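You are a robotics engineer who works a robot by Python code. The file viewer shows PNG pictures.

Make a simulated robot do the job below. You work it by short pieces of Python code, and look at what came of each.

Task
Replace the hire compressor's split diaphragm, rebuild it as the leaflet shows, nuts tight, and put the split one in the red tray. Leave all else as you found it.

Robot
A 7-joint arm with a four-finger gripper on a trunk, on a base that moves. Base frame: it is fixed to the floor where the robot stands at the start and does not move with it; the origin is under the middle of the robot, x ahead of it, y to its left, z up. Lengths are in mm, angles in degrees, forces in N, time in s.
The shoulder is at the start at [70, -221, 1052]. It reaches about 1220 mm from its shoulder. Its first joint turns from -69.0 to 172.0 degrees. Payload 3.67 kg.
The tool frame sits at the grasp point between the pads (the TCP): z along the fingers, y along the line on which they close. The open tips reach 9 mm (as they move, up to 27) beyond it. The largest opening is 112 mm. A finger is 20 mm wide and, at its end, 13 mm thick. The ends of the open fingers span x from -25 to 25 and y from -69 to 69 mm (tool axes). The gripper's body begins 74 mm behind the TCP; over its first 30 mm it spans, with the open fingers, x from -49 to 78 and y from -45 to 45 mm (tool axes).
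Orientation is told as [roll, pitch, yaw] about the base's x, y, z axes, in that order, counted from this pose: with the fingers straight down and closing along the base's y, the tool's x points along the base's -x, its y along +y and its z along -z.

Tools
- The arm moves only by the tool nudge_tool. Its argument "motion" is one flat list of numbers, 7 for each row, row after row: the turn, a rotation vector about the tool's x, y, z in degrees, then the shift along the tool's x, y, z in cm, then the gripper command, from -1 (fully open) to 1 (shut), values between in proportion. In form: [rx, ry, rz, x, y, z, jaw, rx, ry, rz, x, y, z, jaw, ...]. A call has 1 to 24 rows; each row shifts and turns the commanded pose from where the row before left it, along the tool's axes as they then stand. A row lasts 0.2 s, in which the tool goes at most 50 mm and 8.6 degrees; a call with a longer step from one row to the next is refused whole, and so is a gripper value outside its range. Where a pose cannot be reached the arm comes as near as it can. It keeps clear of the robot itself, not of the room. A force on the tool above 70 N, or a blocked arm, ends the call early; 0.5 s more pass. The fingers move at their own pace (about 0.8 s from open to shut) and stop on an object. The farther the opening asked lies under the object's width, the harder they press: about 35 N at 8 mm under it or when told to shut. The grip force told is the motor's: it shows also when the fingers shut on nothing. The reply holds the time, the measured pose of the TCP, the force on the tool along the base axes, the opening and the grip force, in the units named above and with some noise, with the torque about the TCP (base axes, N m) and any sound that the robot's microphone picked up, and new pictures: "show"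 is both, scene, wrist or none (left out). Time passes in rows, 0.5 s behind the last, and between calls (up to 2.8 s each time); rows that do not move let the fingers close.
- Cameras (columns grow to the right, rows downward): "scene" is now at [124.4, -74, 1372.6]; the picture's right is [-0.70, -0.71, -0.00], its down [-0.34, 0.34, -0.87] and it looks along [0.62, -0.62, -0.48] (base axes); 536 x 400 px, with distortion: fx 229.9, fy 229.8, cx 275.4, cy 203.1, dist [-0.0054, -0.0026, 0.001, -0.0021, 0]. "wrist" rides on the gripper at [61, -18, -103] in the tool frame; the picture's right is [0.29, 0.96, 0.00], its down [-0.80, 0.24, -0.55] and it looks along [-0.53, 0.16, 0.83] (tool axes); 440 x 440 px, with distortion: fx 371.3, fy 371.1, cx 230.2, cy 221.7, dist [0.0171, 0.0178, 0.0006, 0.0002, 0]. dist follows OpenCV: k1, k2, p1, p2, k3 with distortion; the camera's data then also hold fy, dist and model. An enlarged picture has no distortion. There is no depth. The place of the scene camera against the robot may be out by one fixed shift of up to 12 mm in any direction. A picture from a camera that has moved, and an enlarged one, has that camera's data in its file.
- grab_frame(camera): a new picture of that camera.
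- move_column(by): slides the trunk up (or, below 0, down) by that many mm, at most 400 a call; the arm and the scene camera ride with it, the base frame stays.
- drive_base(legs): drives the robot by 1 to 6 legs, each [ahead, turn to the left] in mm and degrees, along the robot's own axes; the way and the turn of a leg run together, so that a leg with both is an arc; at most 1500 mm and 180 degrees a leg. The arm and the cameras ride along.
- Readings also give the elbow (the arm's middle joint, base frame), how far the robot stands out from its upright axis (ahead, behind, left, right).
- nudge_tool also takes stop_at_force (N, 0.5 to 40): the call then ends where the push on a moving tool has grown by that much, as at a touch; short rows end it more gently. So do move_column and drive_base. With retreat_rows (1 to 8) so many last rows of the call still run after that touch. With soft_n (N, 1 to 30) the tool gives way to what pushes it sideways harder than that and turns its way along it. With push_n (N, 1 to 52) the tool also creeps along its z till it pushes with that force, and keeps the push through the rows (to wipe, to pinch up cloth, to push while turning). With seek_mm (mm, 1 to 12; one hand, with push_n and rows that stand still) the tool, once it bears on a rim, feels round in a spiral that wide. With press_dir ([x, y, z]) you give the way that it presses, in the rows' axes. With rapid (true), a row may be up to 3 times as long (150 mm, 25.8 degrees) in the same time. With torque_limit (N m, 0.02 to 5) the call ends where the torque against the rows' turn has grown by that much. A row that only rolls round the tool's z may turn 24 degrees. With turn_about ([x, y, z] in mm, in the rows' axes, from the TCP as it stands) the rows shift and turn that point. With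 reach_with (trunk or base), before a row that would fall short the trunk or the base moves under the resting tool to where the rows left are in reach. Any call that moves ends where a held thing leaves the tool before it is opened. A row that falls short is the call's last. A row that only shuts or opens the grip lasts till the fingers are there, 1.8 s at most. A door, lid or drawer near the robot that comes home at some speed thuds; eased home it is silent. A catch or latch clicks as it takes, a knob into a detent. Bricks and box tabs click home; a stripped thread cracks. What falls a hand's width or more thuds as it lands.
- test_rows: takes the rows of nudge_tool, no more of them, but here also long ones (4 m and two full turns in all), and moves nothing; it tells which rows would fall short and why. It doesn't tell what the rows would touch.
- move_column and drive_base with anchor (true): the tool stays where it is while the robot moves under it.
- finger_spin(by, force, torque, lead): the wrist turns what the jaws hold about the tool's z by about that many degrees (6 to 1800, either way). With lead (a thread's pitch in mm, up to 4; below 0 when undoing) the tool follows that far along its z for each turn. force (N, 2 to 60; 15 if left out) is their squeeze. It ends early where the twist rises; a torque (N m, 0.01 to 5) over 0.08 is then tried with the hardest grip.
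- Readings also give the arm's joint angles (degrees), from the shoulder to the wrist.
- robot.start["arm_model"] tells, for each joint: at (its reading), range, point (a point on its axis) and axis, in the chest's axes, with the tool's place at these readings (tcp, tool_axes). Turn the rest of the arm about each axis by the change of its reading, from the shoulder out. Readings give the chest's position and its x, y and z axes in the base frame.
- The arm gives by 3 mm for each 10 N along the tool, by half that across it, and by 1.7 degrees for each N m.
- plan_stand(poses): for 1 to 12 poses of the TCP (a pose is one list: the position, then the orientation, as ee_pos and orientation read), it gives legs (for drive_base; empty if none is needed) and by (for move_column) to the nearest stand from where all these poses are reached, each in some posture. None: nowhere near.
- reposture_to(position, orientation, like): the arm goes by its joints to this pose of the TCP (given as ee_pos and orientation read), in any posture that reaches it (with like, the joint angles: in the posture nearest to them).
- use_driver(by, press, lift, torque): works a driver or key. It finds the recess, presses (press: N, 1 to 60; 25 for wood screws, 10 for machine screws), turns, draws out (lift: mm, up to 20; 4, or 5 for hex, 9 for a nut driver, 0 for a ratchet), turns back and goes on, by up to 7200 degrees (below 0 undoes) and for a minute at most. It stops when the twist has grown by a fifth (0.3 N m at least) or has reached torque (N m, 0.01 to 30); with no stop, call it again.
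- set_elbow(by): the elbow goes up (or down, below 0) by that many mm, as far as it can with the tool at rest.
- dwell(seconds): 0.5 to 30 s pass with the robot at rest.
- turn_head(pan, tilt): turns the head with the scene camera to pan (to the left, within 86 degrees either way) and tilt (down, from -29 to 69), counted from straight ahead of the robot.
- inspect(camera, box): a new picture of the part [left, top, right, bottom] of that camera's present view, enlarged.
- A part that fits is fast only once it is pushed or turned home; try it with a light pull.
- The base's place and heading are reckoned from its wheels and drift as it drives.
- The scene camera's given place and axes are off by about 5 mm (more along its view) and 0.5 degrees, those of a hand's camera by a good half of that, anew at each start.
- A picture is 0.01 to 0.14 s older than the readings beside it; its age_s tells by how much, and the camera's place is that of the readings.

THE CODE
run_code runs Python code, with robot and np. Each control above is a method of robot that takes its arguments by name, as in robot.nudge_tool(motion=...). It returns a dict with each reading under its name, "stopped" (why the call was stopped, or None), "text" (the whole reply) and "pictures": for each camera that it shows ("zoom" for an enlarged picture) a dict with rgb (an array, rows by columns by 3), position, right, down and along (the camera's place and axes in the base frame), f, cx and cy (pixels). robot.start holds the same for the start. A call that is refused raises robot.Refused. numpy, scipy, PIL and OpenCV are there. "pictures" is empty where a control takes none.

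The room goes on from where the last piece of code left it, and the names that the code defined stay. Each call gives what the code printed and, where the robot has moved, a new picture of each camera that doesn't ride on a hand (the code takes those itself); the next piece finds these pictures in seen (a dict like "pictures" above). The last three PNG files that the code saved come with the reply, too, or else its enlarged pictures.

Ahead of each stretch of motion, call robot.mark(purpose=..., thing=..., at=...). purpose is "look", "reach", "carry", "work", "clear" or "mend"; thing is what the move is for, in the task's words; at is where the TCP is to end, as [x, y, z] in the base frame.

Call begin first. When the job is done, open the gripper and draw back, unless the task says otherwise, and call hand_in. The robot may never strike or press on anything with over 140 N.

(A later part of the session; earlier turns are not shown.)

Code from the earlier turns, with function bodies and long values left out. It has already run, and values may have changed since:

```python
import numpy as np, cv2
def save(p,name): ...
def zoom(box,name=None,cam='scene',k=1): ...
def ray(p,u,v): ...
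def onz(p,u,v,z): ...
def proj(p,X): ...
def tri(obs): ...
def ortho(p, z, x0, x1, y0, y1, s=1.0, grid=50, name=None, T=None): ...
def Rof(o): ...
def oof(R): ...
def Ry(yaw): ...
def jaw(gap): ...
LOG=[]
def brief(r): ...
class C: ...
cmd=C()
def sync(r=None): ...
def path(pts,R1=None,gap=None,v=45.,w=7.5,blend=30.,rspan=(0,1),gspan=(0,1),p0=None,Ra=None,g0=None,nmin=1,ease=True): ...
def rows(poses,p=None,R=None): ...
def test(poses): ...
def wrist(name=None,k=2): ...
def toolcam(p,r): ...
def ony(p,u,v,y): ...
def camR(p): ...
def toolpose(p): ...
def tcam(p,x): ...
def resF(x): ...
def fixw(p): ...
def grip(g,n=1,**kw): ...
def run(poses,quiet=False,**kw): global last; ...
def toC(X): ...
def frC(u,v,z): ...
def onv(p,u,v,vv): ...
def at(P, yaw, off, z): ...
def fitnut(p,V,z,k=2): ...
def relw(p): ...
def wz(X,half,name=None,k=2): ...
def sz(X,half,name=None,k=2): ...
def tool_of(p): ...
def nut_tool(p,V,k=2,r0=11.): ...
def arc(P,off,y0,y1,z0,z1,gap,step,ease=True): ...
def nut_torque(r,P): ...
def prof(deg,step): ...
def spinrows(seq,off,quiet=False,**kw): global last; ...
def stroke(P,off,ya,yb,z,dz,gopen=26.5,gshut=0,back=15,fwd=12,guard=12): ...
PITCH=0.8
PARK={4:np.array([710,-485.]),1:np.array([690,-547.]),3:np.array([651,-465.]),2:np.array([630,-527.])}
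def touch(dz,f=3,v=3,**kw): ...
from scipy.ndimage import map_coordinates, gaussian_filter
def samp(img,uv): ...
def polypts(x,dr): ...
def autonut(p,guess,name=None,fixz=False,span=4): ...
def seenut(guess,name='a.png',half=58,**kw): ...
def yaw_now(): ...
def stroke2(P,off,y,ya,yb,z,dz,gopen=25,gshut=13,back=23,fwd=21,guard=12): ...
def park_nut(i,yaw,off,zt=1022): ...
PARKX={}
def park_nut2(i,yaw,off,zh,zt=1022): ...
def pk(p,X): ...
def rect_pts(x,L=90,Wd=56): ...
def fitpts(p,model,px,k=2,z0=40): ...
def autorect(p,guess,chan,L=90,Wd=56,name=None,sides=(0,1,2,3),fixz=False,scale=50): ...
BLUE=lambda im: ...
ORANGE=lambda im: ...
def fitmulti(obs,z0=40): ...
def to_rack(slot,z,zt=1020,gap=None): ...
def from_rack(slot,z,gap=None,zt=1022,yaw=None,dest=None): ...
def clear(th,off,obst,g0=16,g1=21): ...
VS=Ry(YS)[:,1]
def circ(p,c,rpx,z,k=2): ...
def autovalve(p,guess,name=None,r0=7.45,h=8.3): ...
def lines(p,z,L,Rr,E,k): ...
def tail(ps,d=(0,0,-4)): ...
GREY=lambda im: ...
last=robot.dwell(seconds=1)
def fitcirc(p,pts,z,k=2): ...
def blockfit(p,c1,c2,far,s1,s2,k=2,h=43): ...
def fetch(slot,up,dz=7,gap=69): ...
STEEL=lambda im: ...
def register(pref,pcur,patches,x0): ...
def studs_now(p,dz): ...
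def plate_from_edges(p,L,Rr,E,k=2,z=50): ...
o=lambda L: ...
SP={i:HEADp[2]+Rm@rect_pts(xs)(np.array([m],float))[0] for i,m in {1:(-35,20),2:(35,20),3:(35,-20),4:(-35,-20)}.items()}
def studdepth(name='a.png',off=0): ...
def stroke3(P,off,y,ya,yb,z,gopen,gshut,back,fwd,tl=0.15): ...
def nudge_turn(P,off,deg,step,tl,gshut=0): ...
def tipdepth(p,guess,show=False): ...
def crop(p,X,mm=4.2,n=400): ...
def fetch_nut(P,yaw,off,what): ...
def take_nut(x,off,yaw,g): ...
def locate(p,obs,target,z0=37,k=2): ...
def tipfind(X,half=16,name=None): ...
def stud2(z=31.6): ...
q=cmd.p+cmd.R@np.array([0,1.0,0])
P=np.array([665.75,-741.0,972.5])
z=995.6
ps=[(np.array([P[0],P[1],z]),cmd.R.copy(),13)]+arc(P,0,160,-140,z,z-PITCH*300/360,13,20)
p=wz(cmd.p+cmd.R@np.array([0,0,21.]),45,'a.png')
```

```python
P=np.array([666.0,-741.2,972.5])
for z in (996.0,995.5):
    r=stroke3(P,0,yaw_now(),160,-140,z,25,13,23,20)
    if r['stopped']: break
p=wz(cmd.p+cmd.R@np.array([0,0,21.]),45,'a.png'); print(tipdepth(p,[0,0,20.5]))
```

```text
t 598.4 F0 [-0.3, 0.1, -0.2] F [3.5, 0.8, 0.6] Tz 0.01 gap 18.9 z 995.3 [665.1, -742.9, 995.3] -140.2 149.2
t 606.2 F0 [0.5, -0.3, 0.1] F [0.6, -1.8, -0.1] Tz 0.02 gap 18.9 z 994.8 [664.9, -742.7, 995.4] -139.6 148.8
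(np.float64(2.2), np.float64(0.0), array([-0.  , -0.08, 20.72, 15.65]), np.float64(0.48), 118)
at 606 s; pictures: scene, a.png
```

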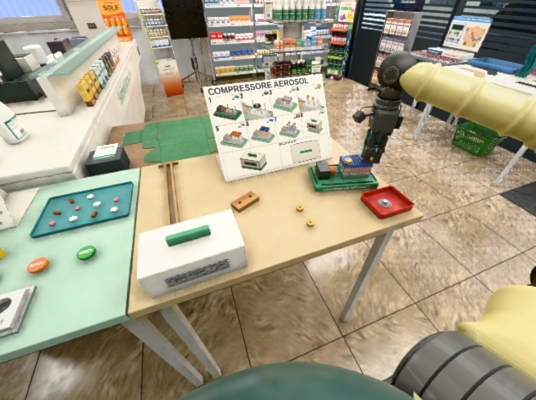

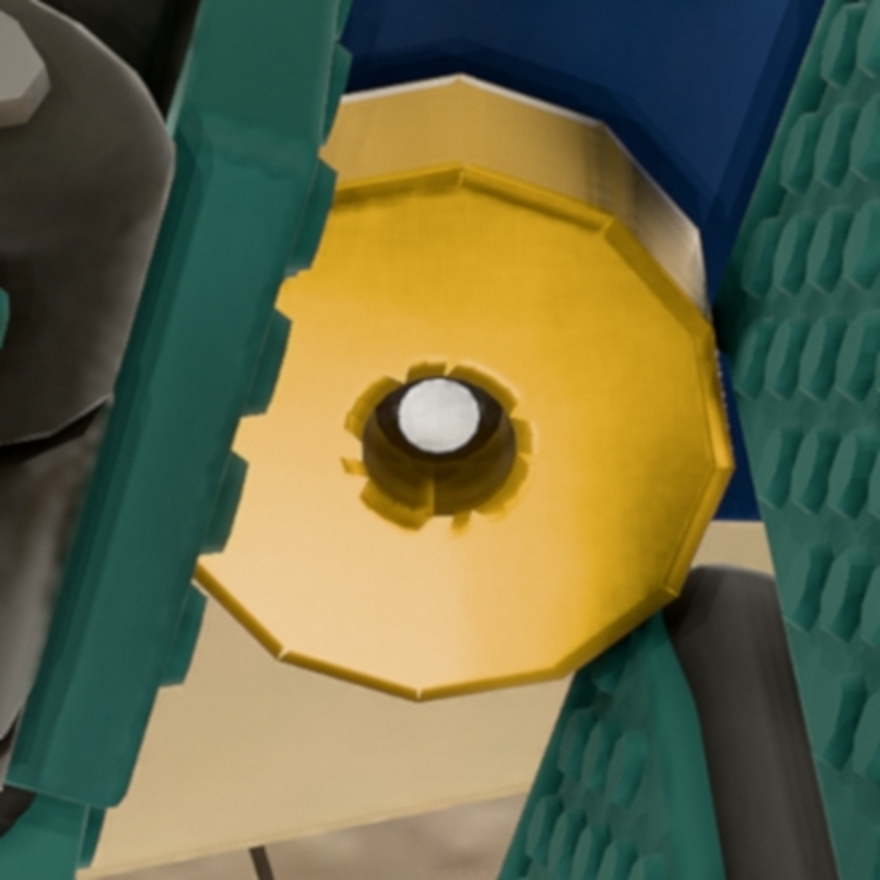

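```python
r=stroke3(P,0,yaw_now(),160,-140,995.2,25,13,23,20)
p=wz(cmd.p+cmd.R@np.array([0,0,21.]),45,'a.png'); print(tipdepth(p,[0,0,20.8]))
# how nut 1 came tight, for comparison
for l in LOG:
    if 545<l['t']<572: print(l['t'],l['orientation'][2],l['wrist_torque'],l['finger_gap'],l['gripper_force'],l['stopped'])
```

```text
t 614.1 F0 [0.2, -0.2, 0.9] F [-1.3, -1.8, -0.3] Tz -0.05 gap 18.8 z 994.5 [666.0, -741.9, 996.6] -139.9 149.0
(np.float64(1.6), np.float64(-0.01), array([-0.13, -0.06, 21.53, 15.01]), np.float64(0.48), 125)
548.9 159.6 [0.01, -0.02, 0.02] 24.8 0.2 None
553.0 -140.7 [0.04, -0.07, 0.02] 18.4 20.1 None
556.9 159.9 [-0.01, 0.01, 0.02] 24.8 0.0 None
561.7 27.8 [-0.04, -0.01, 0.0] 18.3 35.1 stopped in row 19: the torque grew by the amount asked; the commanded pose is now the measured one
562.8 21.8 [-0.04, 0.02, 0.03] 18.3 34.6 None
568.9 -66.1 [0.03, -0.09, 0.05] 18.3 34.6 None
570.1 -72.3 [-0.01, 0.01, -0.14] 18.3 34.8 stopped in row 3: the torque grew by the amount asked; the commanded pose is now the measured one
571.1 -72.4 [0.01, 0.0, -0.02] 25.8 0.0 None
at 614 s; pictures: scene, a.png
```

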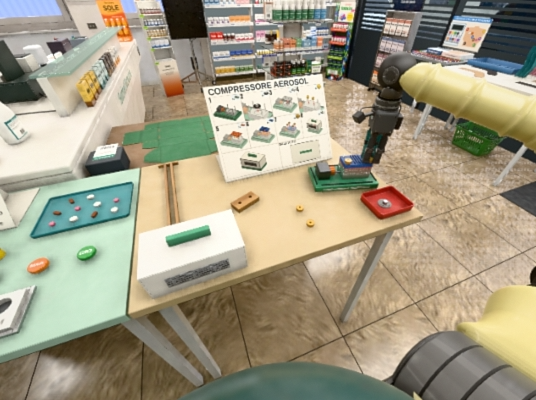

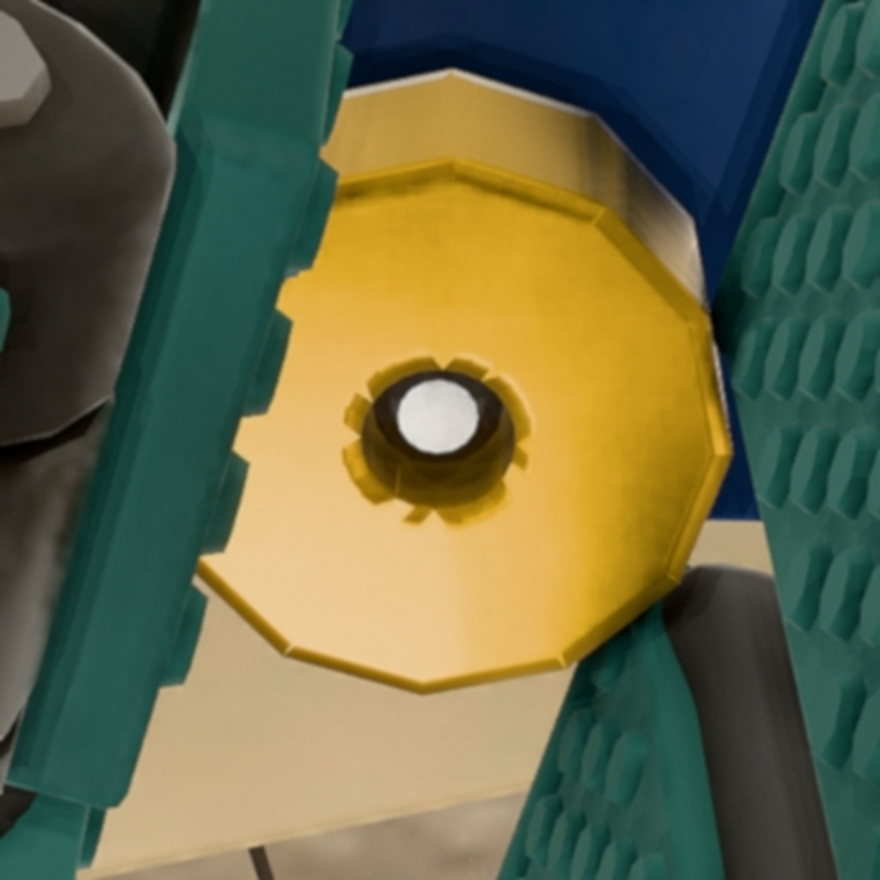

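```python
z=994.4
ps=[(cmd.p.copy(),cmd.R.copy(),25)]+arc(P,0,yaw_now(),130,cmd.p[2],z,25,23)
r=run(ps,quiet=True,rapid=True,stop_at_force=12); assert not r['stopped']
ps=[(cmd.p.copy(),cmd.R.copy(),0)]+arc(P,0,130,10,z,z-.3,0,8.4,False)
r=run(ps,torque_limit=0.2)
p=wz(cmd.p+cmd.R@np.array([0,0,21.]),45); print(tipdepth(p,[0,0,20.8]))
if not r['stopped']:
    r=nudge_turn(P,0,77,3.5,0.2); print(r['stopped'])
    p=wz(cmd.p+cmd.R@np.array([0,0,21.]),45,'a.png'); print(tipdepth(p,[0,0,20.8]))
```

```text
t 621.5 pos [665.2, -741.1, 997.2] ori [-0.1, 0.1, 9.9] F [-3.0, 1.1, 0.0] T [-0.06, 0.07, 0.01] gap 18.3 gf 34.5 stop None
    joint angles: [149.3, 81.5, 44.4, 109.4, -78.6, -100.3, -0.6]
    joints allow a turn about the tool's z of: [170.0, -170.0]
    cmd [ 666.  -741.2  994.1] meas-cmd [-0.8  0.1  3.1] [-0.12  0.08 -0.1 ] 16 rows
(np.float64(1.52), np.float64(0.07), array([ 0.14, -0.24, 21.66, 17.58]), np.float64(0.55), 58)
yaw -66.8 cmd -67.0 F [-0.07, 2.82, -0.14] T [-0.02, 0.01, 0.04] Tz 0.04 gap 18.3 []
None
(np.float64(1.7), np.float64(-0.13), array([-0.9 ,  0.29, 23.69, 14.65]), np.float64(0.53), 97)
at 626 s; pictures: scene, a.png
```

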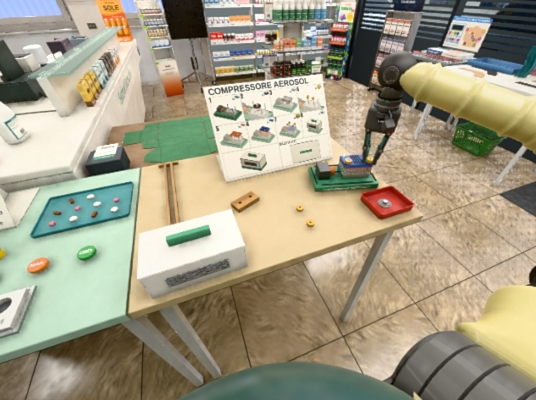

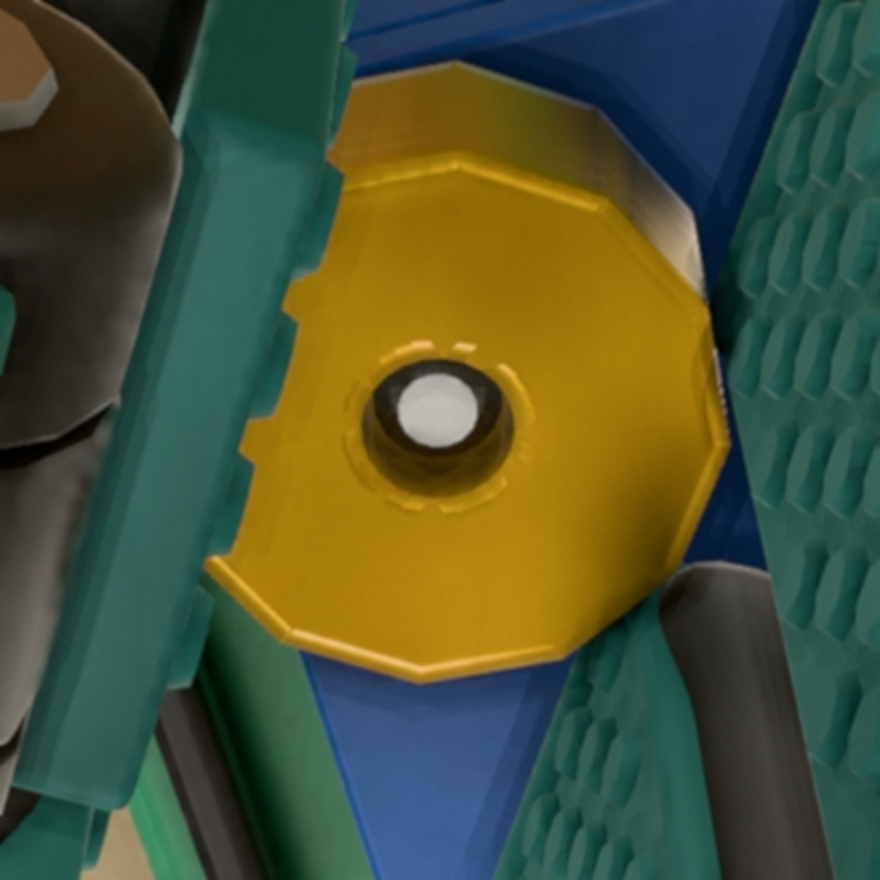

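```python
r=nudge_turn(P,0,73,3.5,0.2); print(r['text'])
p=wz(cmd.p+cmd.R@np.array([0,0,21.]),45,'a.png'); print(tipdepth(p,[0,0,22]))
```

```text
t 632.3 pos [665.1, -741.3, 996.9] ori [-0.2, 0.0, -134.6] F [-2.2, 0.7, 0.2] T [0.06, -0.01, -0.14] gap 18.3 gf 34.7 stop stopped in row 20: the torque grew by the amount asked; the commanded pose is now the measured one
    joint angles: [153.5, 80.8, 39.6, 109.3, -77.7, -99.3, 143.6]
    joints allow a turn about the tool's z of: [30.0, -310.0]
    stopped in row 20: the torque grew by the amount asked; the commanded pose is now the measured one
yaw -134.6 cmd -134.6 F [-2.2, 0.7, 0.2] T [0.06, -0.01, -0.14] Tz -0.141 gap 18.3 []
t: 632.3
ee_pos: [665.1, -741.3, 996.9]
orientation: [-0.2, 0.0, -134.6]
contact_force: [-2.2, 0.7, 0.2]
wrist_torque: [0.06, -0.01, -0.14]
finger_gap: 18.3
gripper_force: 34.7
joint angles: [153.5, 80.8, 39.6, 109.3, -77.7, -99.3, 143.6]
elbow: [194.8, -778.0, 1135.7]
joints allow a turn about the tool's z of: [30.0, -310.0]
trunk travel left (down, up): [-500.0, 340.0]
robot x, y, heading: [266.9, -36.7, -16.5]
stands out: [641.0, 280.0, 300.0, 816.0]
chest position: [262.2, -38.9, 1051.3]
chest axes: [[0.9595, -0.2817, -0.0001], [0.2817, 0.9595, 0.0008], [-0.0001, -0.0008, 1.0]]
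head pan, tilt: [-24.0, 42.0]
stopped in row 20: the torque grew by the amount asked; the commanded pose is now the measured one
(np.float64(1.01), np.float64(-0.0), array([-0.07, -0.11, 22.42, 16.36]), np.float64(0.48), 134)
at 632 s; pictures: scene, a.png
```

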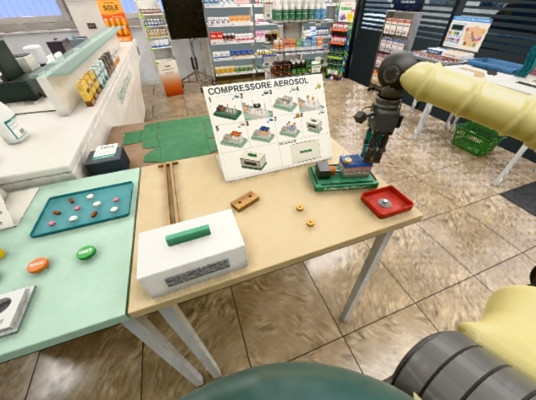

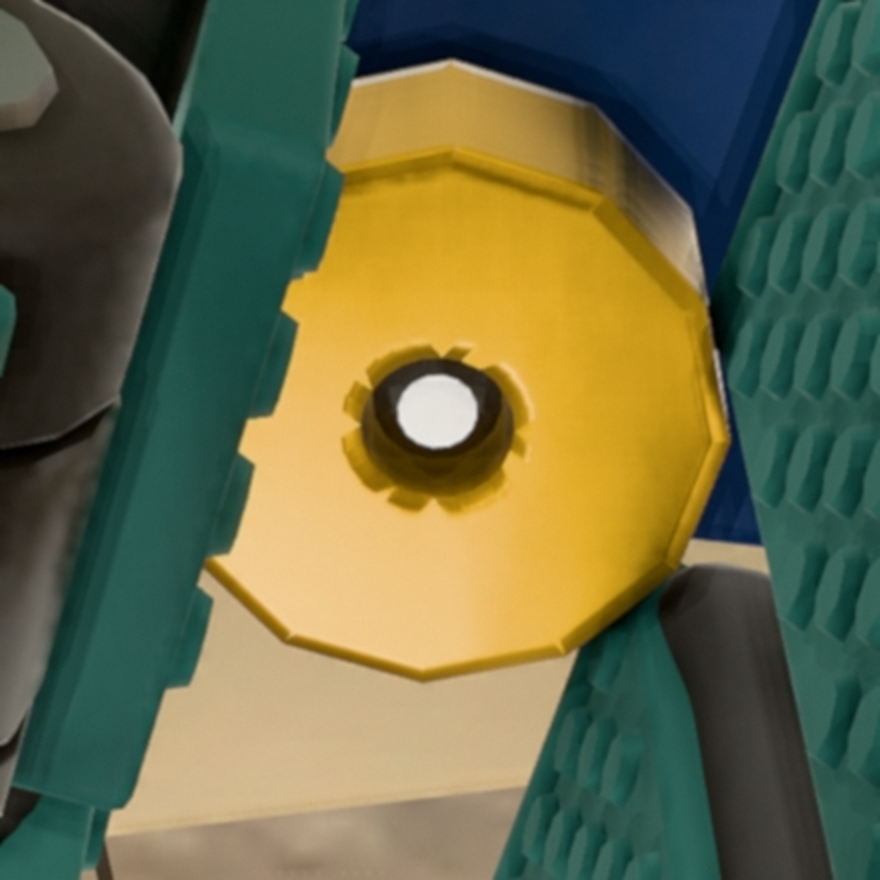

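```python
for l in LOG:
    if l['t']<200 and l.get('finger_gap',99)<22 and l['ee_pos'][2]<1005 and l['ee_pos'][2]>985: print(l['t'],l['ee_pos'],l['orientation'][2],l['contact_force'],l['wrist_torque'],l['finger_gap'],l['gripper_force'],(l['stopped'] or '')[:50])
print(PARKX, PARK)
```

```text
20.8 [743.5, -176.5, 993.1] 71.6 [-0.8, -0.6, -3.1] [-0.01, -0.02, 0.03] 14.2 34.6 
22.1 [742.2, -175.0, 991.6] 71.6 [-0.2, -0.1, -2.1] [-0.04, 0.0, -0.03] 14.2 34.8 stopped in row 4: the force on the tool changed by
31.6 [744.3, -724.0, 993.4] -80.1 [0.6, -2.6, -0.9] [-0.04, -0.02, 0.02] 21.3 34.8 
32.6 [744.4, -724.8, 994.1] -76.9 [-1.5, 0.1, -0.7] [0.01, 0.06, -0.05] 21.3 34.7 
35.8 [755.7, -700.3, 994.0] 25.4 [-3.5, -3.9, 0.5] [-0.17, -0.04, 0.02] 21.3 34.4 
42.5 [756.4, -699.2, 995.9] 25.2 [1.0, 2.1, 1.1] [0.04, -0.01, -0.01] 21.0 34.9 
48.0 [756.7, -700.0, 995.2] 25.0 [0.6, 3.2, -2.5] [-0.01, -0.06, -0.05] 21.1 34.6 
53.9 [756.8, -698.9, 996.3] 25.2 [0.9, -0.6, -1.4] [0.0, -0.06, 0.0] 21.3 34.6 
59.4 [757.4, -699.3, 996.6] 25.2 [5.1, 0.8, -4.8] [0.04, -0.16, -0.02] 21.2 35.0 
65.9 [756.2, -699.4, 996.5] 25.0 [2.2, -2.6, -3.5] [-0.03, -0.06, 0.04] 21.1 34.4 
71.8 [755.7, -700.1, 996.3] 25.2 [4.2, 1.0, -3.9] [-0.1, -0.2, 0.04] 21.0 34.3 
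77.7 [755.2, -700.4, 997.2] 25.0 [6.0, -2.1, -2.7] [-0.05, -0.31, 0.08] 21.0 34.5 
83.6 [757.4, -700.1, 997.7] 25.0 [5.3, -0.1, -5.2] [-0.02, -0.32, 0.01] 21.4 34.8 
89.5 [755.2, -700.2, 997.5] 24.7 [5.8, -0.5, -3.4] [0.01, -0.13, 0.06] 21.4 34.6 
95.4 [755.0, -699.3, 999.0] 25.2 [2.1, -4.1, -4.2] [-0.06, 0.01, 0.06] 21.4 34.9 
101.6 [756.0, -700.4, 999.4] 25.1 [1.2, -0.2, -5.3] [0.02, 0.0, -0.04] 21.0 34.2 
107.5 [755.0, -700.4, 1000.6] 24.9 [4.0, -0.7, -0.4] [-0.03, -0.15, 0.02] 21.2 34.7 
117.2 [707.7, -684.6, 995.4] 39.8 [-2.8, -0.2, 1.4] [-0.06, 0.03, 0.02] 18.9 16.3 
151.6 [707.7, -684.5, 995.6] 160.7 [-0.7, 1.5, 0.8] [-0.06, 0.1, 0.0] 18.9 20.6 
160.0 [707.4, -685.5, 997.5] 160.4 [-2.4, 0.5, 2.6] [-0.02, 0.06, -0.02] 18.8 19.9 
168.6 [707.9, -683.6, 997.3] 160.5 [-1.9, 0.9, 3.9] [-0.08, 0.12, -0.02] 18.8 20.3 
178.6 [709.0, -682.4, 998.3] 160.4 [-0.2, -0.5, -1.0] [0.01, -0.02, 0.03] 18.8 20.0 
195.4 [716.2, -756.7, 995.0] 25.4 [2.1, -2.7, 0.2] [-0.06, -0.06, 0.03] 21.0 35.3 
{1: (array([ 690.32, -546.85,  890.59]), array([-0.25, -0.25, 21.01, 17.85]), array([ 688.3, -546.2,  911.9])), 3: (array([ 651.15, -464.33,  891.59]), array([16.66,  0.42, 19.61, 14.02]), array([ 661. , -452.8,  909.9])), 2: (array([ 629.82, -525.34,  888.66]), array([-1.67, -0.12, 21.64, 14.56]), array([ 630.5, -526.8,  910.4]))} {4: array([ 710., -485.]), 1: array([ 690., -547.]), 3: array([ 651., -465.]), 2: array([ 630., -527.])}
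at 632 s; pictures: none, as the robot has not moved
```

```python
zl=zoom([200,70,335,185],'a.png',k=2)
zl=zoom([205,92,270,150],'b.png',k=2)
zl=zoom([268,88,333,146],'c.png',k=2)
```

```text
at 632 s; pictures: a.png, b.png, c.png
```

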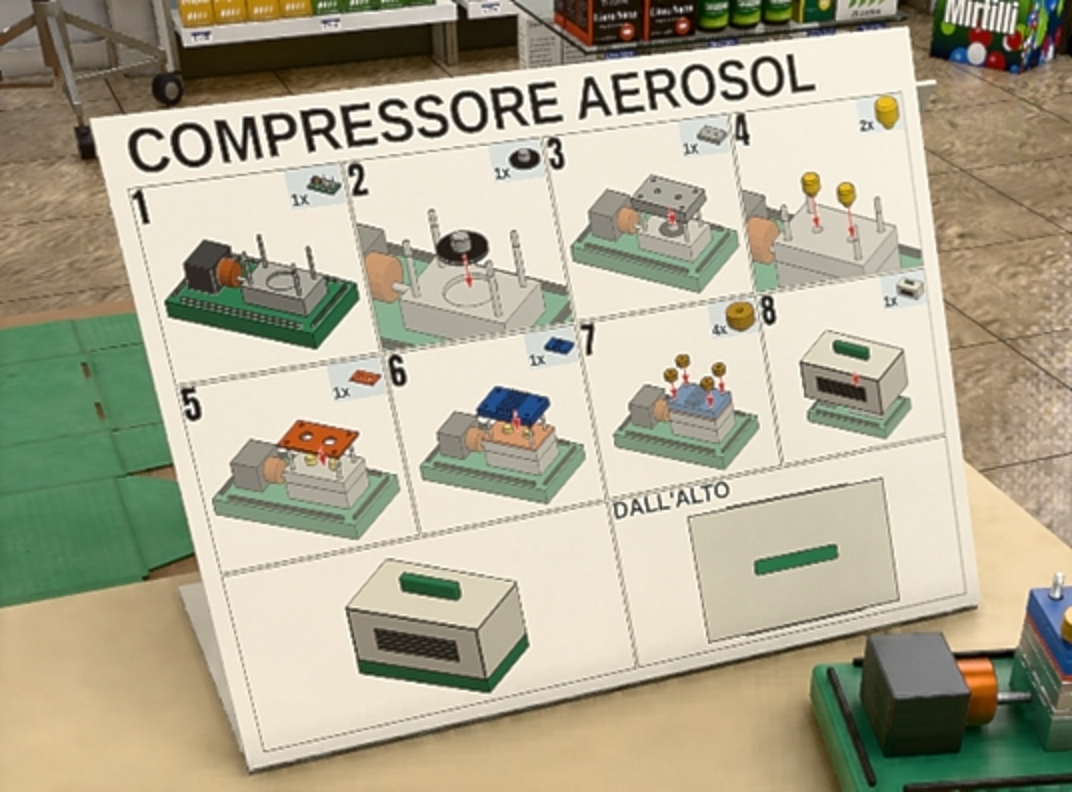

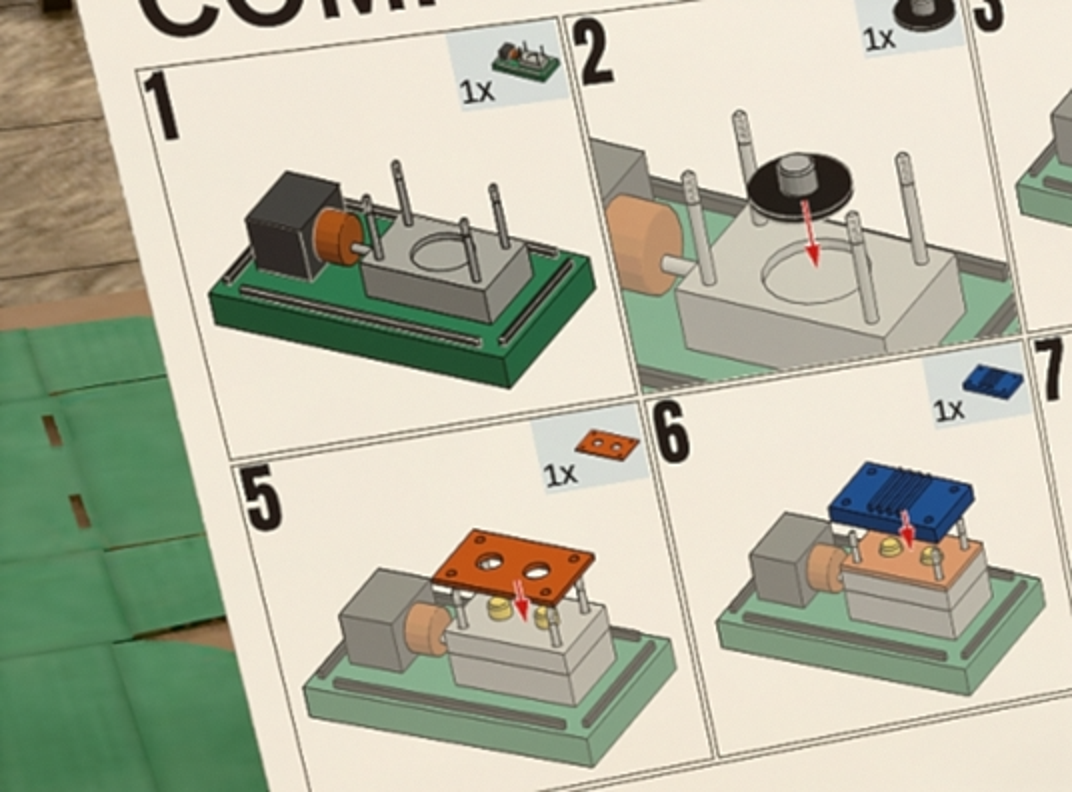

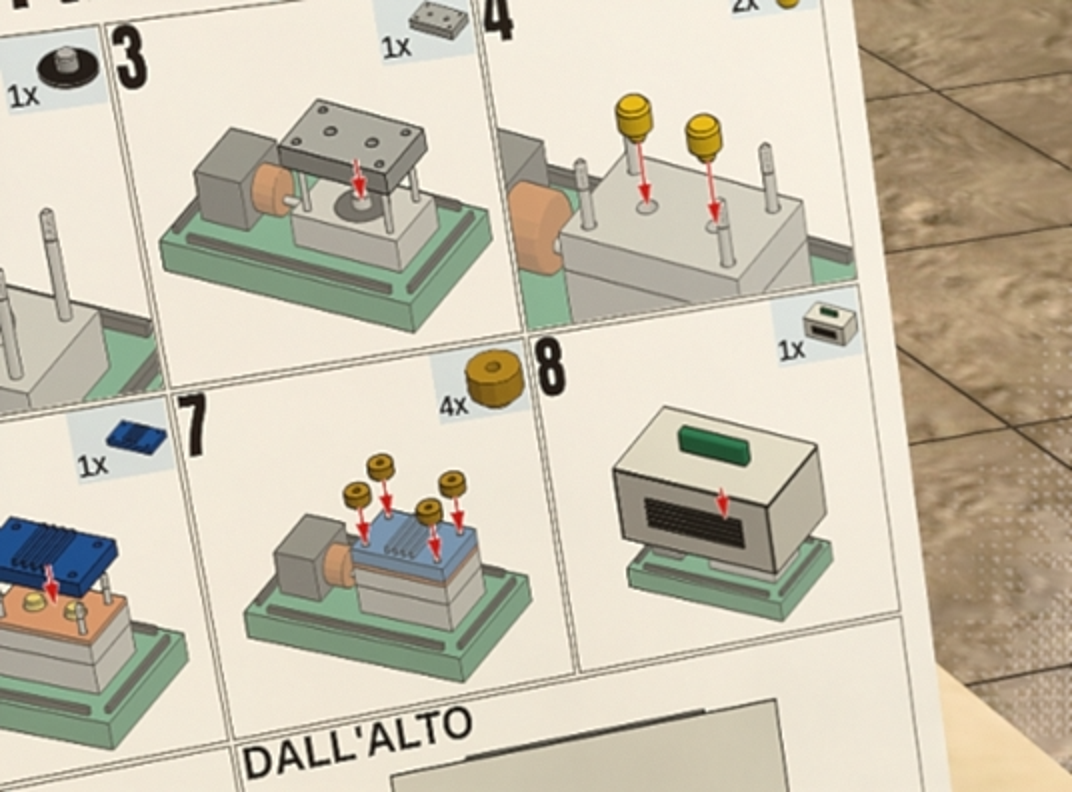

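```python
OFF=17.4
q,R=at((711.5,-484.5),-5,OFF,927)
print(test([(q,R,30)]))
x=fetch_nut((711.5,-484.5),-5,OFF,'nut for the back-left stud')
```

```text
every row is in reach
None
t 638.3 pos [728.4, -485.1, 922.3] ori [0.0, 0.0, -4.8] F [0.0, -0.6, -0.6] T [0.03, -0.02, 0.02] gap 30.2 gf 0.0 stop None
    joint angles: [135.0, 62.3, 49.5, 126.6, -73.9, -79.4, 44.1]
    joints allow a turn about the tool's z of: [130.0, -210.0]
t 638.5 pos [728.4, -485.2, 922.3] ori [0.0, 0.0, -4.8] F [0.2, 0.3, 0.5] T [-0.03, -0.05, -0.04] gap 30.2 gf 0.1 stop None
    joint angles: [135.0, 62.3, 49.5, 126.6, -73.9, -79.4, 44.1]
    joints allow a turn about the tool's z of: [130.0, -210.0]
    cmd [ 728.83 -486.02  923.  ] meas-cmd [-0.43  0.82 -0.7 ] [0.  0.  0.2] 25 rows
nut in hand [17.35  0.31 32.3  15.16] 0.43
at 639 s; pictures: scene, a.png
```

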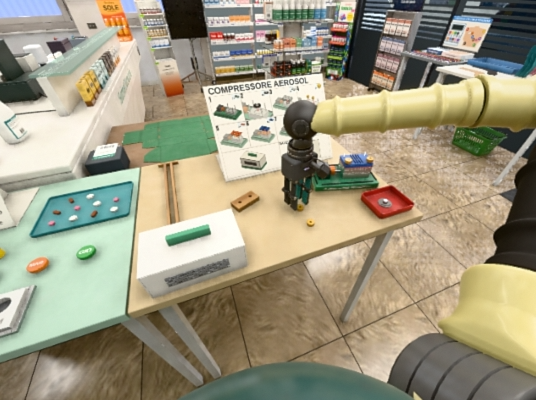

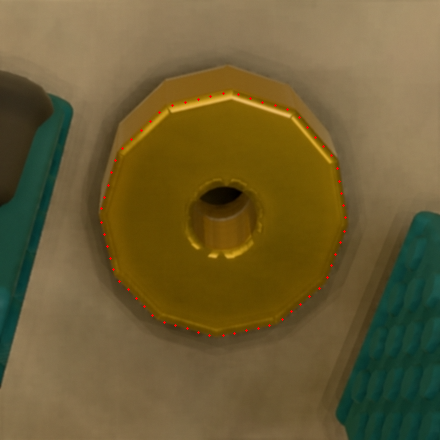

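```python
x=take_nut(x,OFF,-5,0); x=seenut([OFF,0,21],'a.png')
```

```text
nut in hand [18.11  0.18 18.99 15.6 ] 0.48
t 640.9 pos [727.5, -484.7, 911.4] ori [0.1, 0.0, -4.8] F [0.2, 0.7, -0.1] T [0.02, 0.0, -0.01] gap 21.1 gf 34.6 stop None
    mean force: [0.02, -0.49, 0.13]
    joint angles: [133.7, 62.6, 49.6, 126.9, -75.0, -78.8, 44.4]
    joints allow a turn about the tool's z of: [130.0, -210.0]
    cmd [ 728.42 -485.57  911.7 ] meas-cmd [-0.92  0.87 -0.3 ] [ 0.1  -0.01  0.2 ] 3 rows
nut in hand [18.39 -0.05 18.43 16.63] 0.49
nut in hand [18.42 -0.08 18.35 16.31] 0.46
at 641 s; pictures: scene, a.png
```

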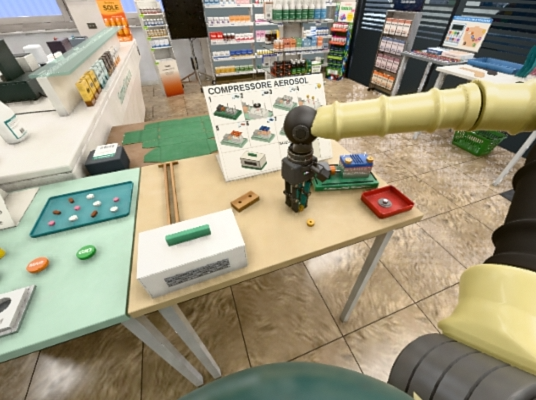

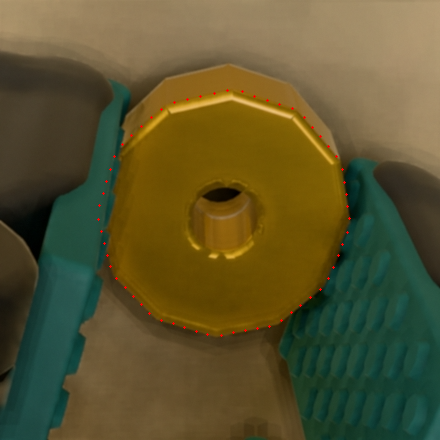

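```python
q,R=at(SP[4],55,17.8,1015)
robot.mark(purpose='carry',thing='nut for the back-left stud',at=[q[0],q[1],996])
ps=path([[cmd.p[0],cmd.p[1],1040],[q[0],q[1],1040],q],R,blend=[60,22],rspan=(.1,.88))
r=run(tail(ps))
w=wrist('b.png'); x=seenut([17.8,0,20],'a.png')
```

```text
t 644.2 pos [750.7, -692.4, 1008.2] ori [-0.2, 0.1, 55.2] F [0.1, 0.5, -1.0] T [0.01, -0.01, 0.02] gap 21.1 gf 35.2 stop None
    joint angles: [135.8, 71.1, 55.0, 105.6, -74.8, -94.9, -40.8]
    joints allow a turn about the tool's z of: [210.0, -130.0]
    cmd [ 749.13 -692.25 1011.  ] meas-cmd [ 1.57 -0.15 -2.8 ] [-0.2  -0.11  0.2 ] 16 rows
nut in hand [18.29 -0.05 18.55 14.46] 0.61
at 644 s; pictures: scene, b.png, a.png
```

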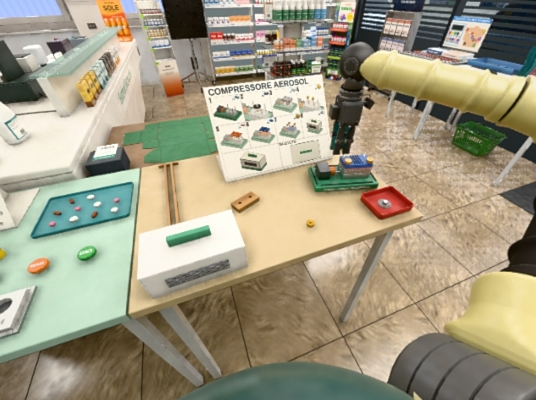

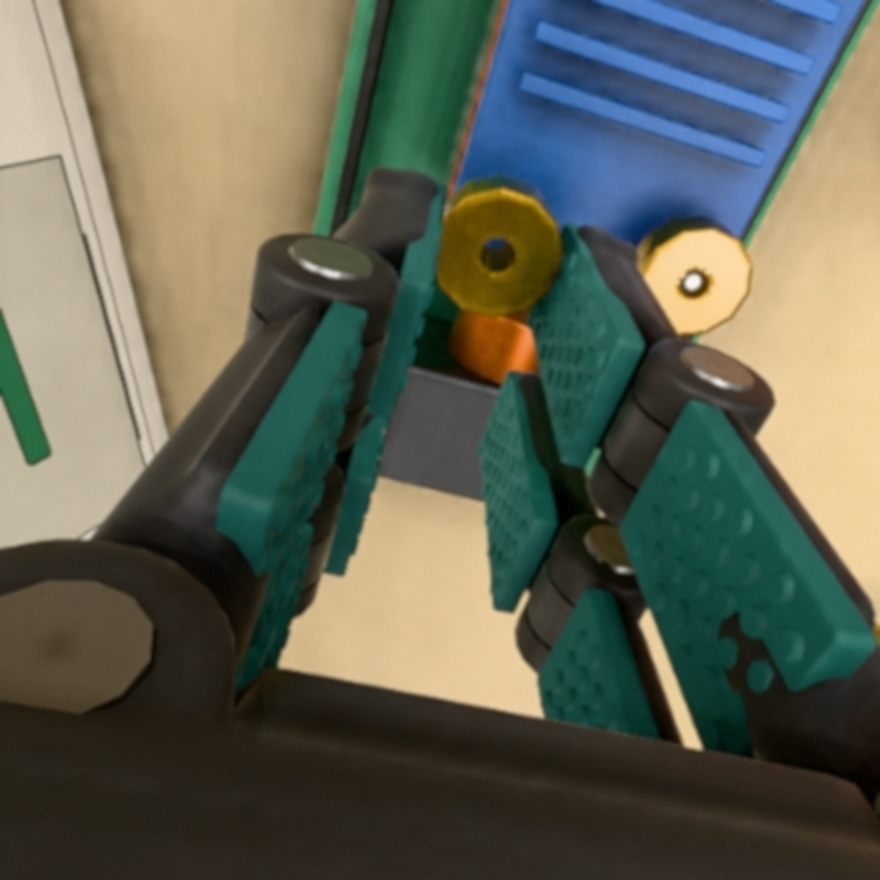

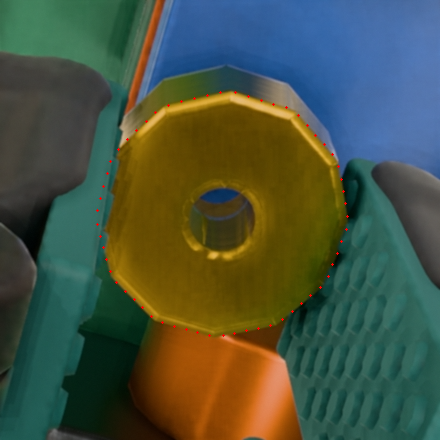

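```python
zt=last['ee_pos'][2]-972.6
pa,ca,sa=tipfind(cmd.p+cmd.R@np.array([17,39.5,zt]),half=18,name='a.png'); print(ca,sa)
v=cmd.R.T@np.r_[VS[:2],0]; print(v)
for z in (zt-.7,zt,zt+.7):
    s1=onz(tool_of(pa),*ca,z); print(z,s1,s1-39.72*v,s1+39.72*v)
print(seenut([17,39.5,zt-1.2],'c.png',half=40))
p=wz(cmd.p+cmd.R@np.array([18,0,19.]),20,'b.png',k=2)
```

```text
[252.58 175.97] [ 209  135   88   83 5756]
[0.01 1.   0.  ]
34.90000000000002 [18.81 39.55 34.9 ] [18.46 -0.17 34.9 ] [19.16 79.26 34.9 ]
35.60000000000002 [18.61 39.84 35.6 ] [18.26  0.12 35.6 ] [18.96 79.56 35.6 ]
36.300000000000026 [18.41 40.13 36.3 ] [18.07  0.41 36.3 ] [18.76 79.85 36.3 ]
nut in hand [18.14 40.37 35.97 23.34] 0.46
[18.14 40.37 35.97 23.34]
at 644 s; pictures: a.png, c.png, b.png
```

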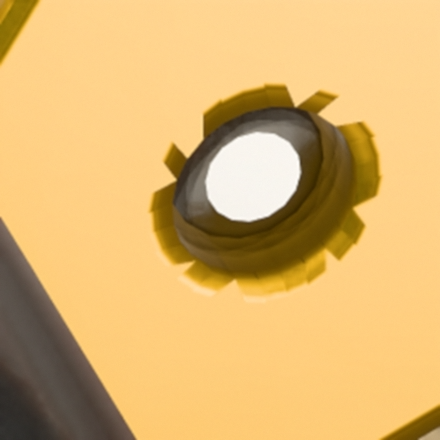

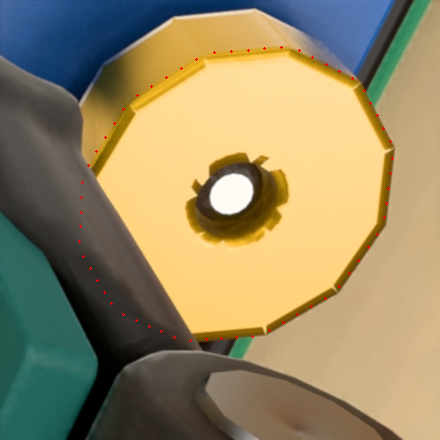

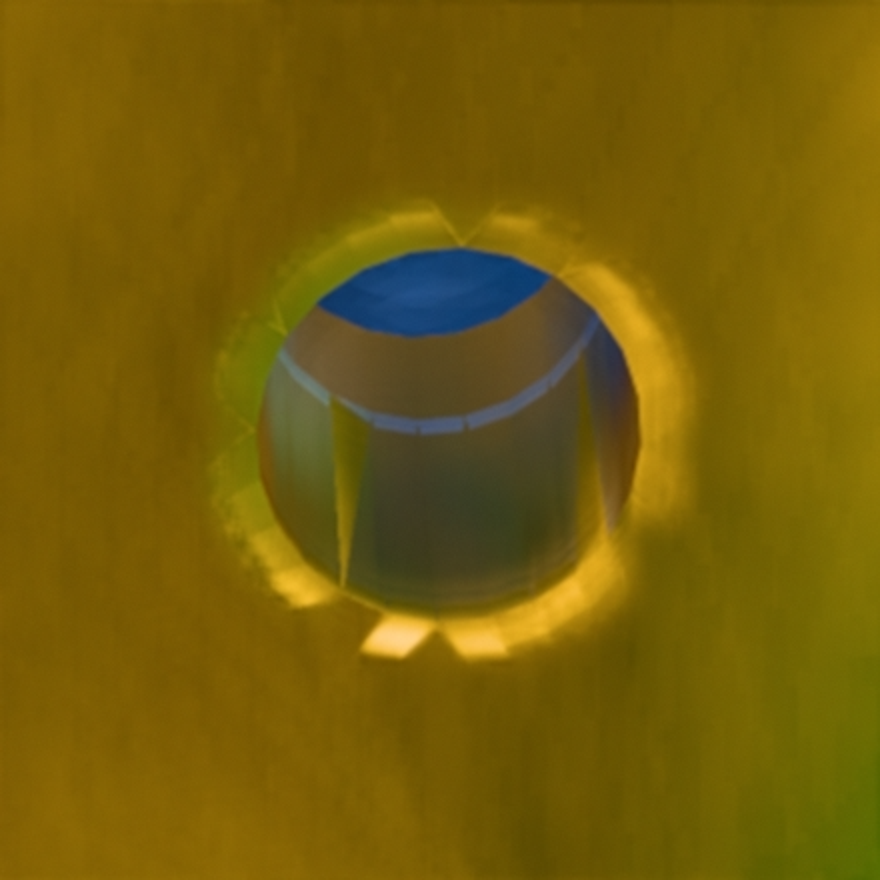

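```python
print(fitcirc(p,[(258,440),(640,420),(460,247),(430,613),(320,300),(600,320),(300,555),(600,545)],19.5))
r=run(path([cmd.p+[0,0,-16]],v=2.7,ease=False),stop_at_force=6)
p=wz(cmd.p+cmd.R@np.array([18,0,20.]),45,'a.png'); print(tipdepth(p,[18,0,19.5]))
```

```text
(array([17.95,  0.16,  2.88]), np.float64(0.06))
t 645.9 pos [749.5, -692.2, 995.7] ori [-0.2, 0.1, 55.2] F [-2.5, 0.2, 4.3] T [-0.06, 0.01, -0.04] gap 21.1 gf 35.3 stop None
    joint angles: [135.2, 71.4, 54.2, 106.3, -75.5, -93.7, -40.5]
    joints allow a turn about the tool's z of: [210.0, -130.0]
    cmd [ 749.13 -692.25  995.  ] meas-cmd [0.37 0.05 0.7 ] [-0.2  -0.11  0.2 ] 6 rows
(np.float64(4.37), np.float64(0.04), array([18.28, -0.01, 18.79, 14.35]), np.float64(0.69), 28)
at 646 s; pictures: scene, a.png
```

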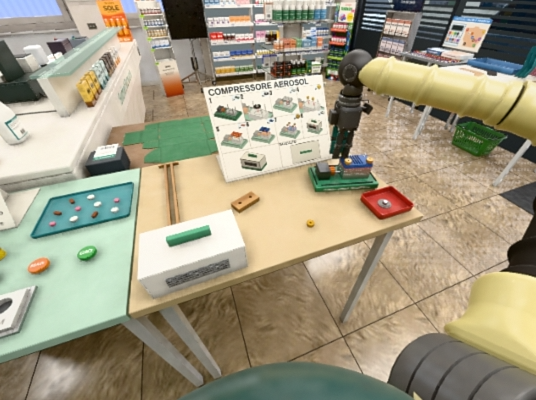

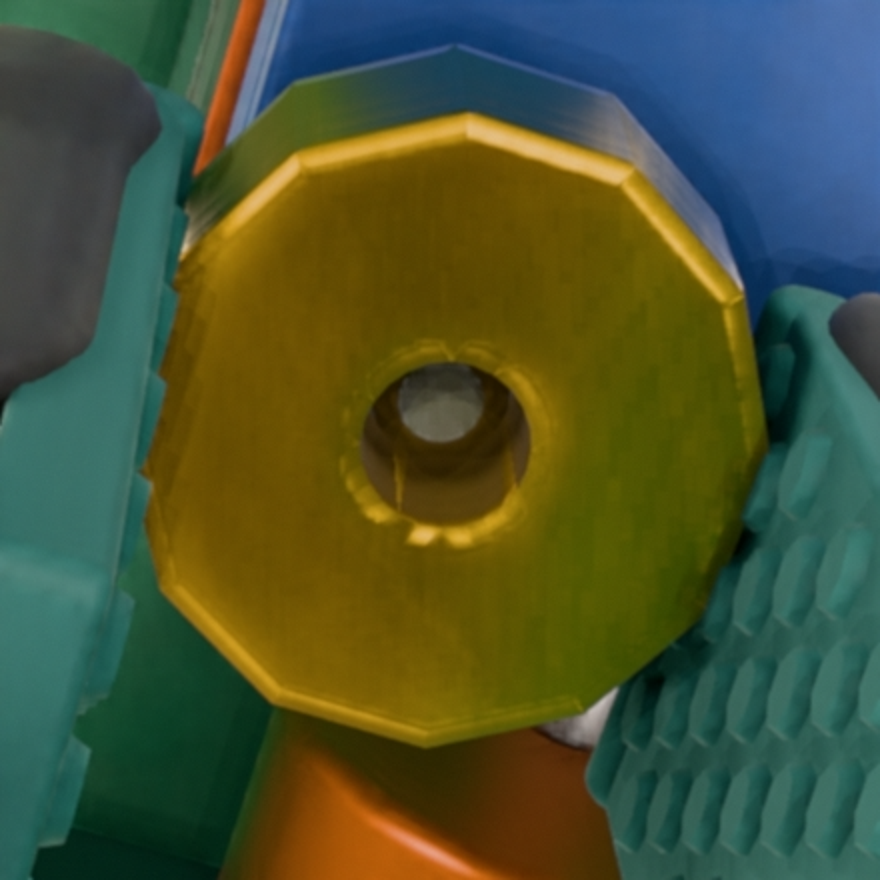

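```python
OFF=18.0
P=cmd.p+cmd.R[:,0]*OFF+np.array([-.25,0,0]); P[2]=972.5; print(P)
robot.mark(purpose='work',thing='nut on the back-left stud',at=list(at(P,-95,OFF,994.7)[0]))
ps=arc(P,OFF,55,-95,995.0,994.7,0,14)
r=run(ps,rapid=True,torque_limit=0.2); print(nut_torque(r,P))
p=wz(cmd.p+cmd.R@np.array([18,0,20.]),45,'a.png'); print(tipdepth(p,[18,0,19.5]))
```

```text
[ 738.56 -706.99  972.5 ]
t 648.7 pos [737.2, -725.8, 993.6] ori [0.1, 0.0, -94.8] F [-0.8, -3.9, 3.7] T [-0.05, 0.03, 0.03] gap 21.1 gf 35.0 stop None
    joint angles: [142.0, 72.1, 46.2, 104.0, -74.7, -92.9, 105.0]
    joints allow a turn about the tool's z of: [70.0, -270.0]
    cmd [ 736.99 -724.93  994.7 ] meas-cmd [ 0.21 -0.87 -1.1 ] [-0.01 -0.1   0.2 ] 12 rows
0.021773129488364688
(np.float64(4.05), np.float64(0.0), array([18.36, -0.04, 18.53, 14.06]), np.float64(0.73), 42)
at 649 s; pictures: scene, a.png
```

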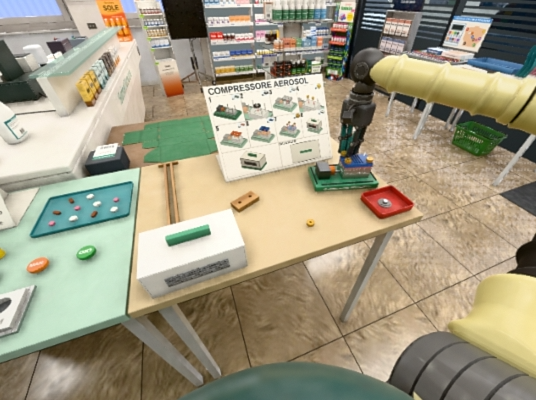

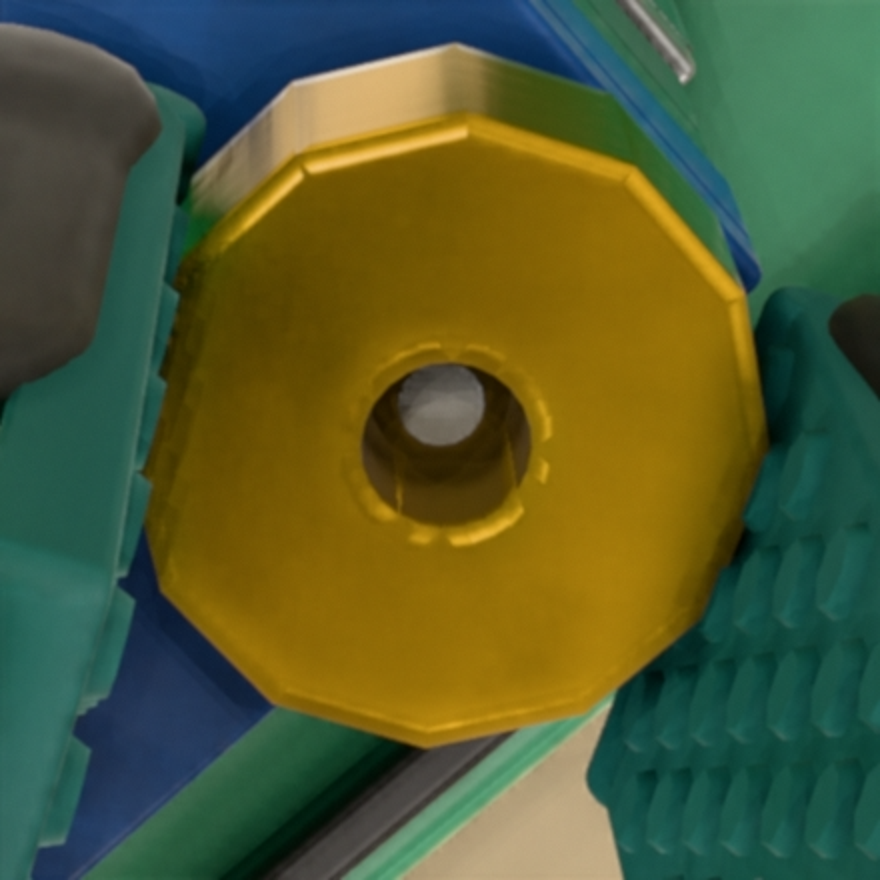

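```python
OFF=17.7; P=np.array([738.5,-707.2,972.5]); tot=150
for z in (996.5,996.3,996.1):
    r=stroke3(P,OFF,yaw_now(),25,-95,z,26.5,0,17,14,tl=0.2)
    if r['stopped']: break
    tot+=120
p=wz(cmd.p+cmd.R@np.array([18,0,20.]),45,'a.png'); print(tot,tipdepth(p,[18,0,20]))
```

```text
t 655.0 F0 [-0.3, 0.5, 0.3] F [-0.7, -0.3, 2.7] Tz 0.03 gap 21.4 z 996.2 [736.6, -723.8, 994.2] -94.9 105.2
t 660.4 F0 [-0.5, 0.6, -0.4] F [-0.4, 1.3, 2.1] Tz 0.06 gap 21.2 z 996.0 [737.0, -724.6, 995.5] -94.6 104.9
t 665.8 F0 [-0.2, 1.0, 0.9] F [-0.1, -0.1, 0.2] Tz 0.02 gap 21.2 z 995.8 [736.4, -724.2, 995.3] -94.6 104.9
510 (np.float64(3.18), np.float64(0.03), array([17.58, -0.05, 19.01, 15.14]), np.float64(0.69), 53)
at 666 s; pictures: scene, a.png
```

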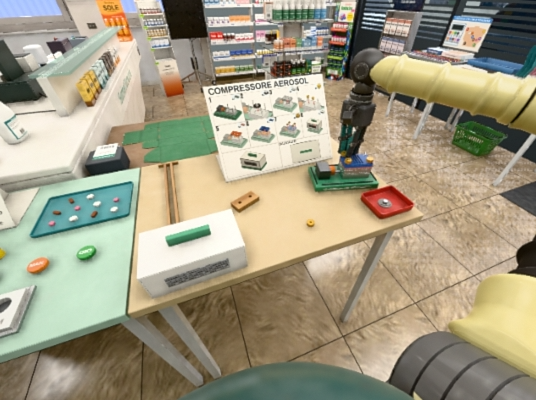

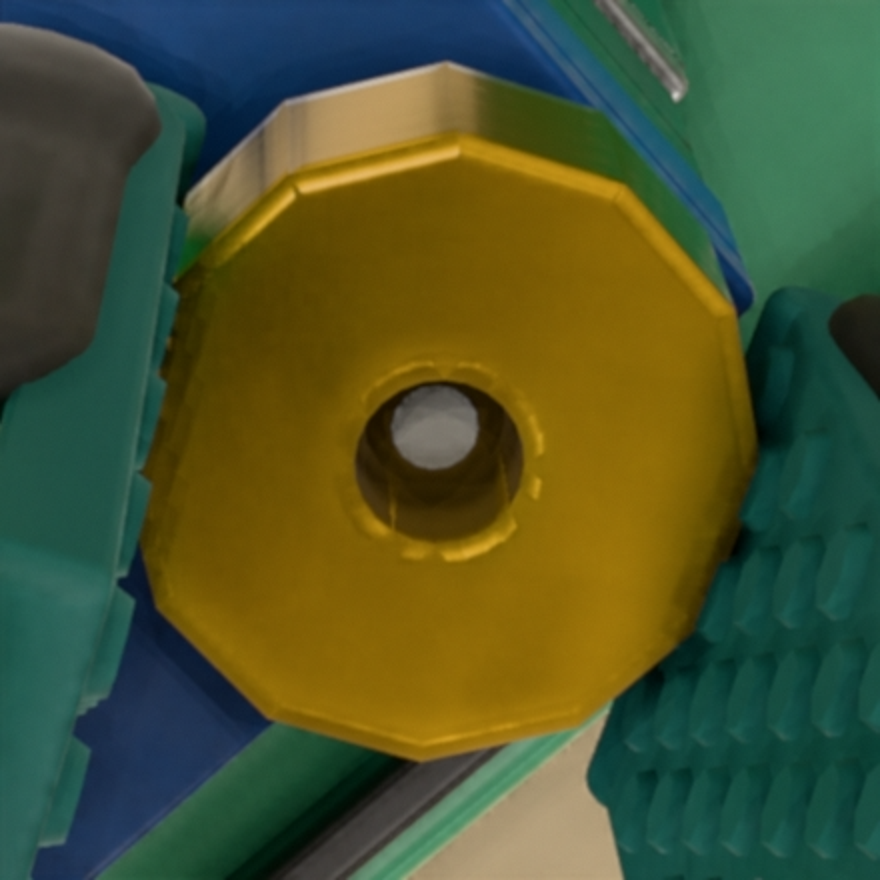

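```python
for z in np.linspace(996.1,995.4,7):
    r=stroke3(P,OFF,yaw_now(),25,-95,z,26.5,0,17,14,tl=0.2)
    if r['stopped']: break
    tot+=120
p=wz(cmd.p+cmd.R@np.array([18,0,20.]),45,'a.png'); print(tot,tipdepth(p,[17.7,0,20.5]))
```

```text
t 671.2 F0 [-0.2, -0.1, 0.9] F [0.3, 0.2, -0.7] Tz -0.01 gap 21.3 z 995.8 [737.3, -725.6, 994.3] -94.7 105.0
t 676.8 F0 [0.2, -0.1, 0.0] F [3.2, 0.8, 0.9] Tz 0.03 gap 21.3 z 995.7 [737.1, -725.7, 995.4] -94.8 105.0
t 682.4 F0 [-0.1, -1.2, -0.1] F [1.2, 0.6, 0.5] Tz -0.01 gap 20.9 z 995.6 [736.3, -723.9, 993.8] -94.8 105.1
t 688.0 F0 [-0.3, 0.1, -0.8] F [4.2, -2.4, 0.4] Tz 0.05 gap 21.2 z 995.5 [738.2, -724.8, 994.8] -94.4 104.8
t 694.1 F0 [1.1, -0.6, -0.4] F [2.6, 3.5, 0.0] Tz -0.02 gap 21.2 z 995.4 [736.2, -724.0, 996.3] -94.7 104.8
t 700.0 F0 [0.3, -0.2, 0.0] F [2.4, 7.3, -0.6] Tz 0.02 gap 21.3 z 995.2 [736.5, -723.4, 994.4] -94.8 105.0
t 706.3 F0 [-0.1, 0.8, 0.2] F [1.7, -0.4, 0.0] Tz 0.05 gap 21.7 z 995.1 [736.2, -725.8, 995.2] -94.7 104.6
1350 (np.float64(1.42), np.float64(0.03), array([17.23, -0.08, 21.54, 16.32]), np.float64(0.68), 79)
at 706 s; pictures: scene, a.png
```

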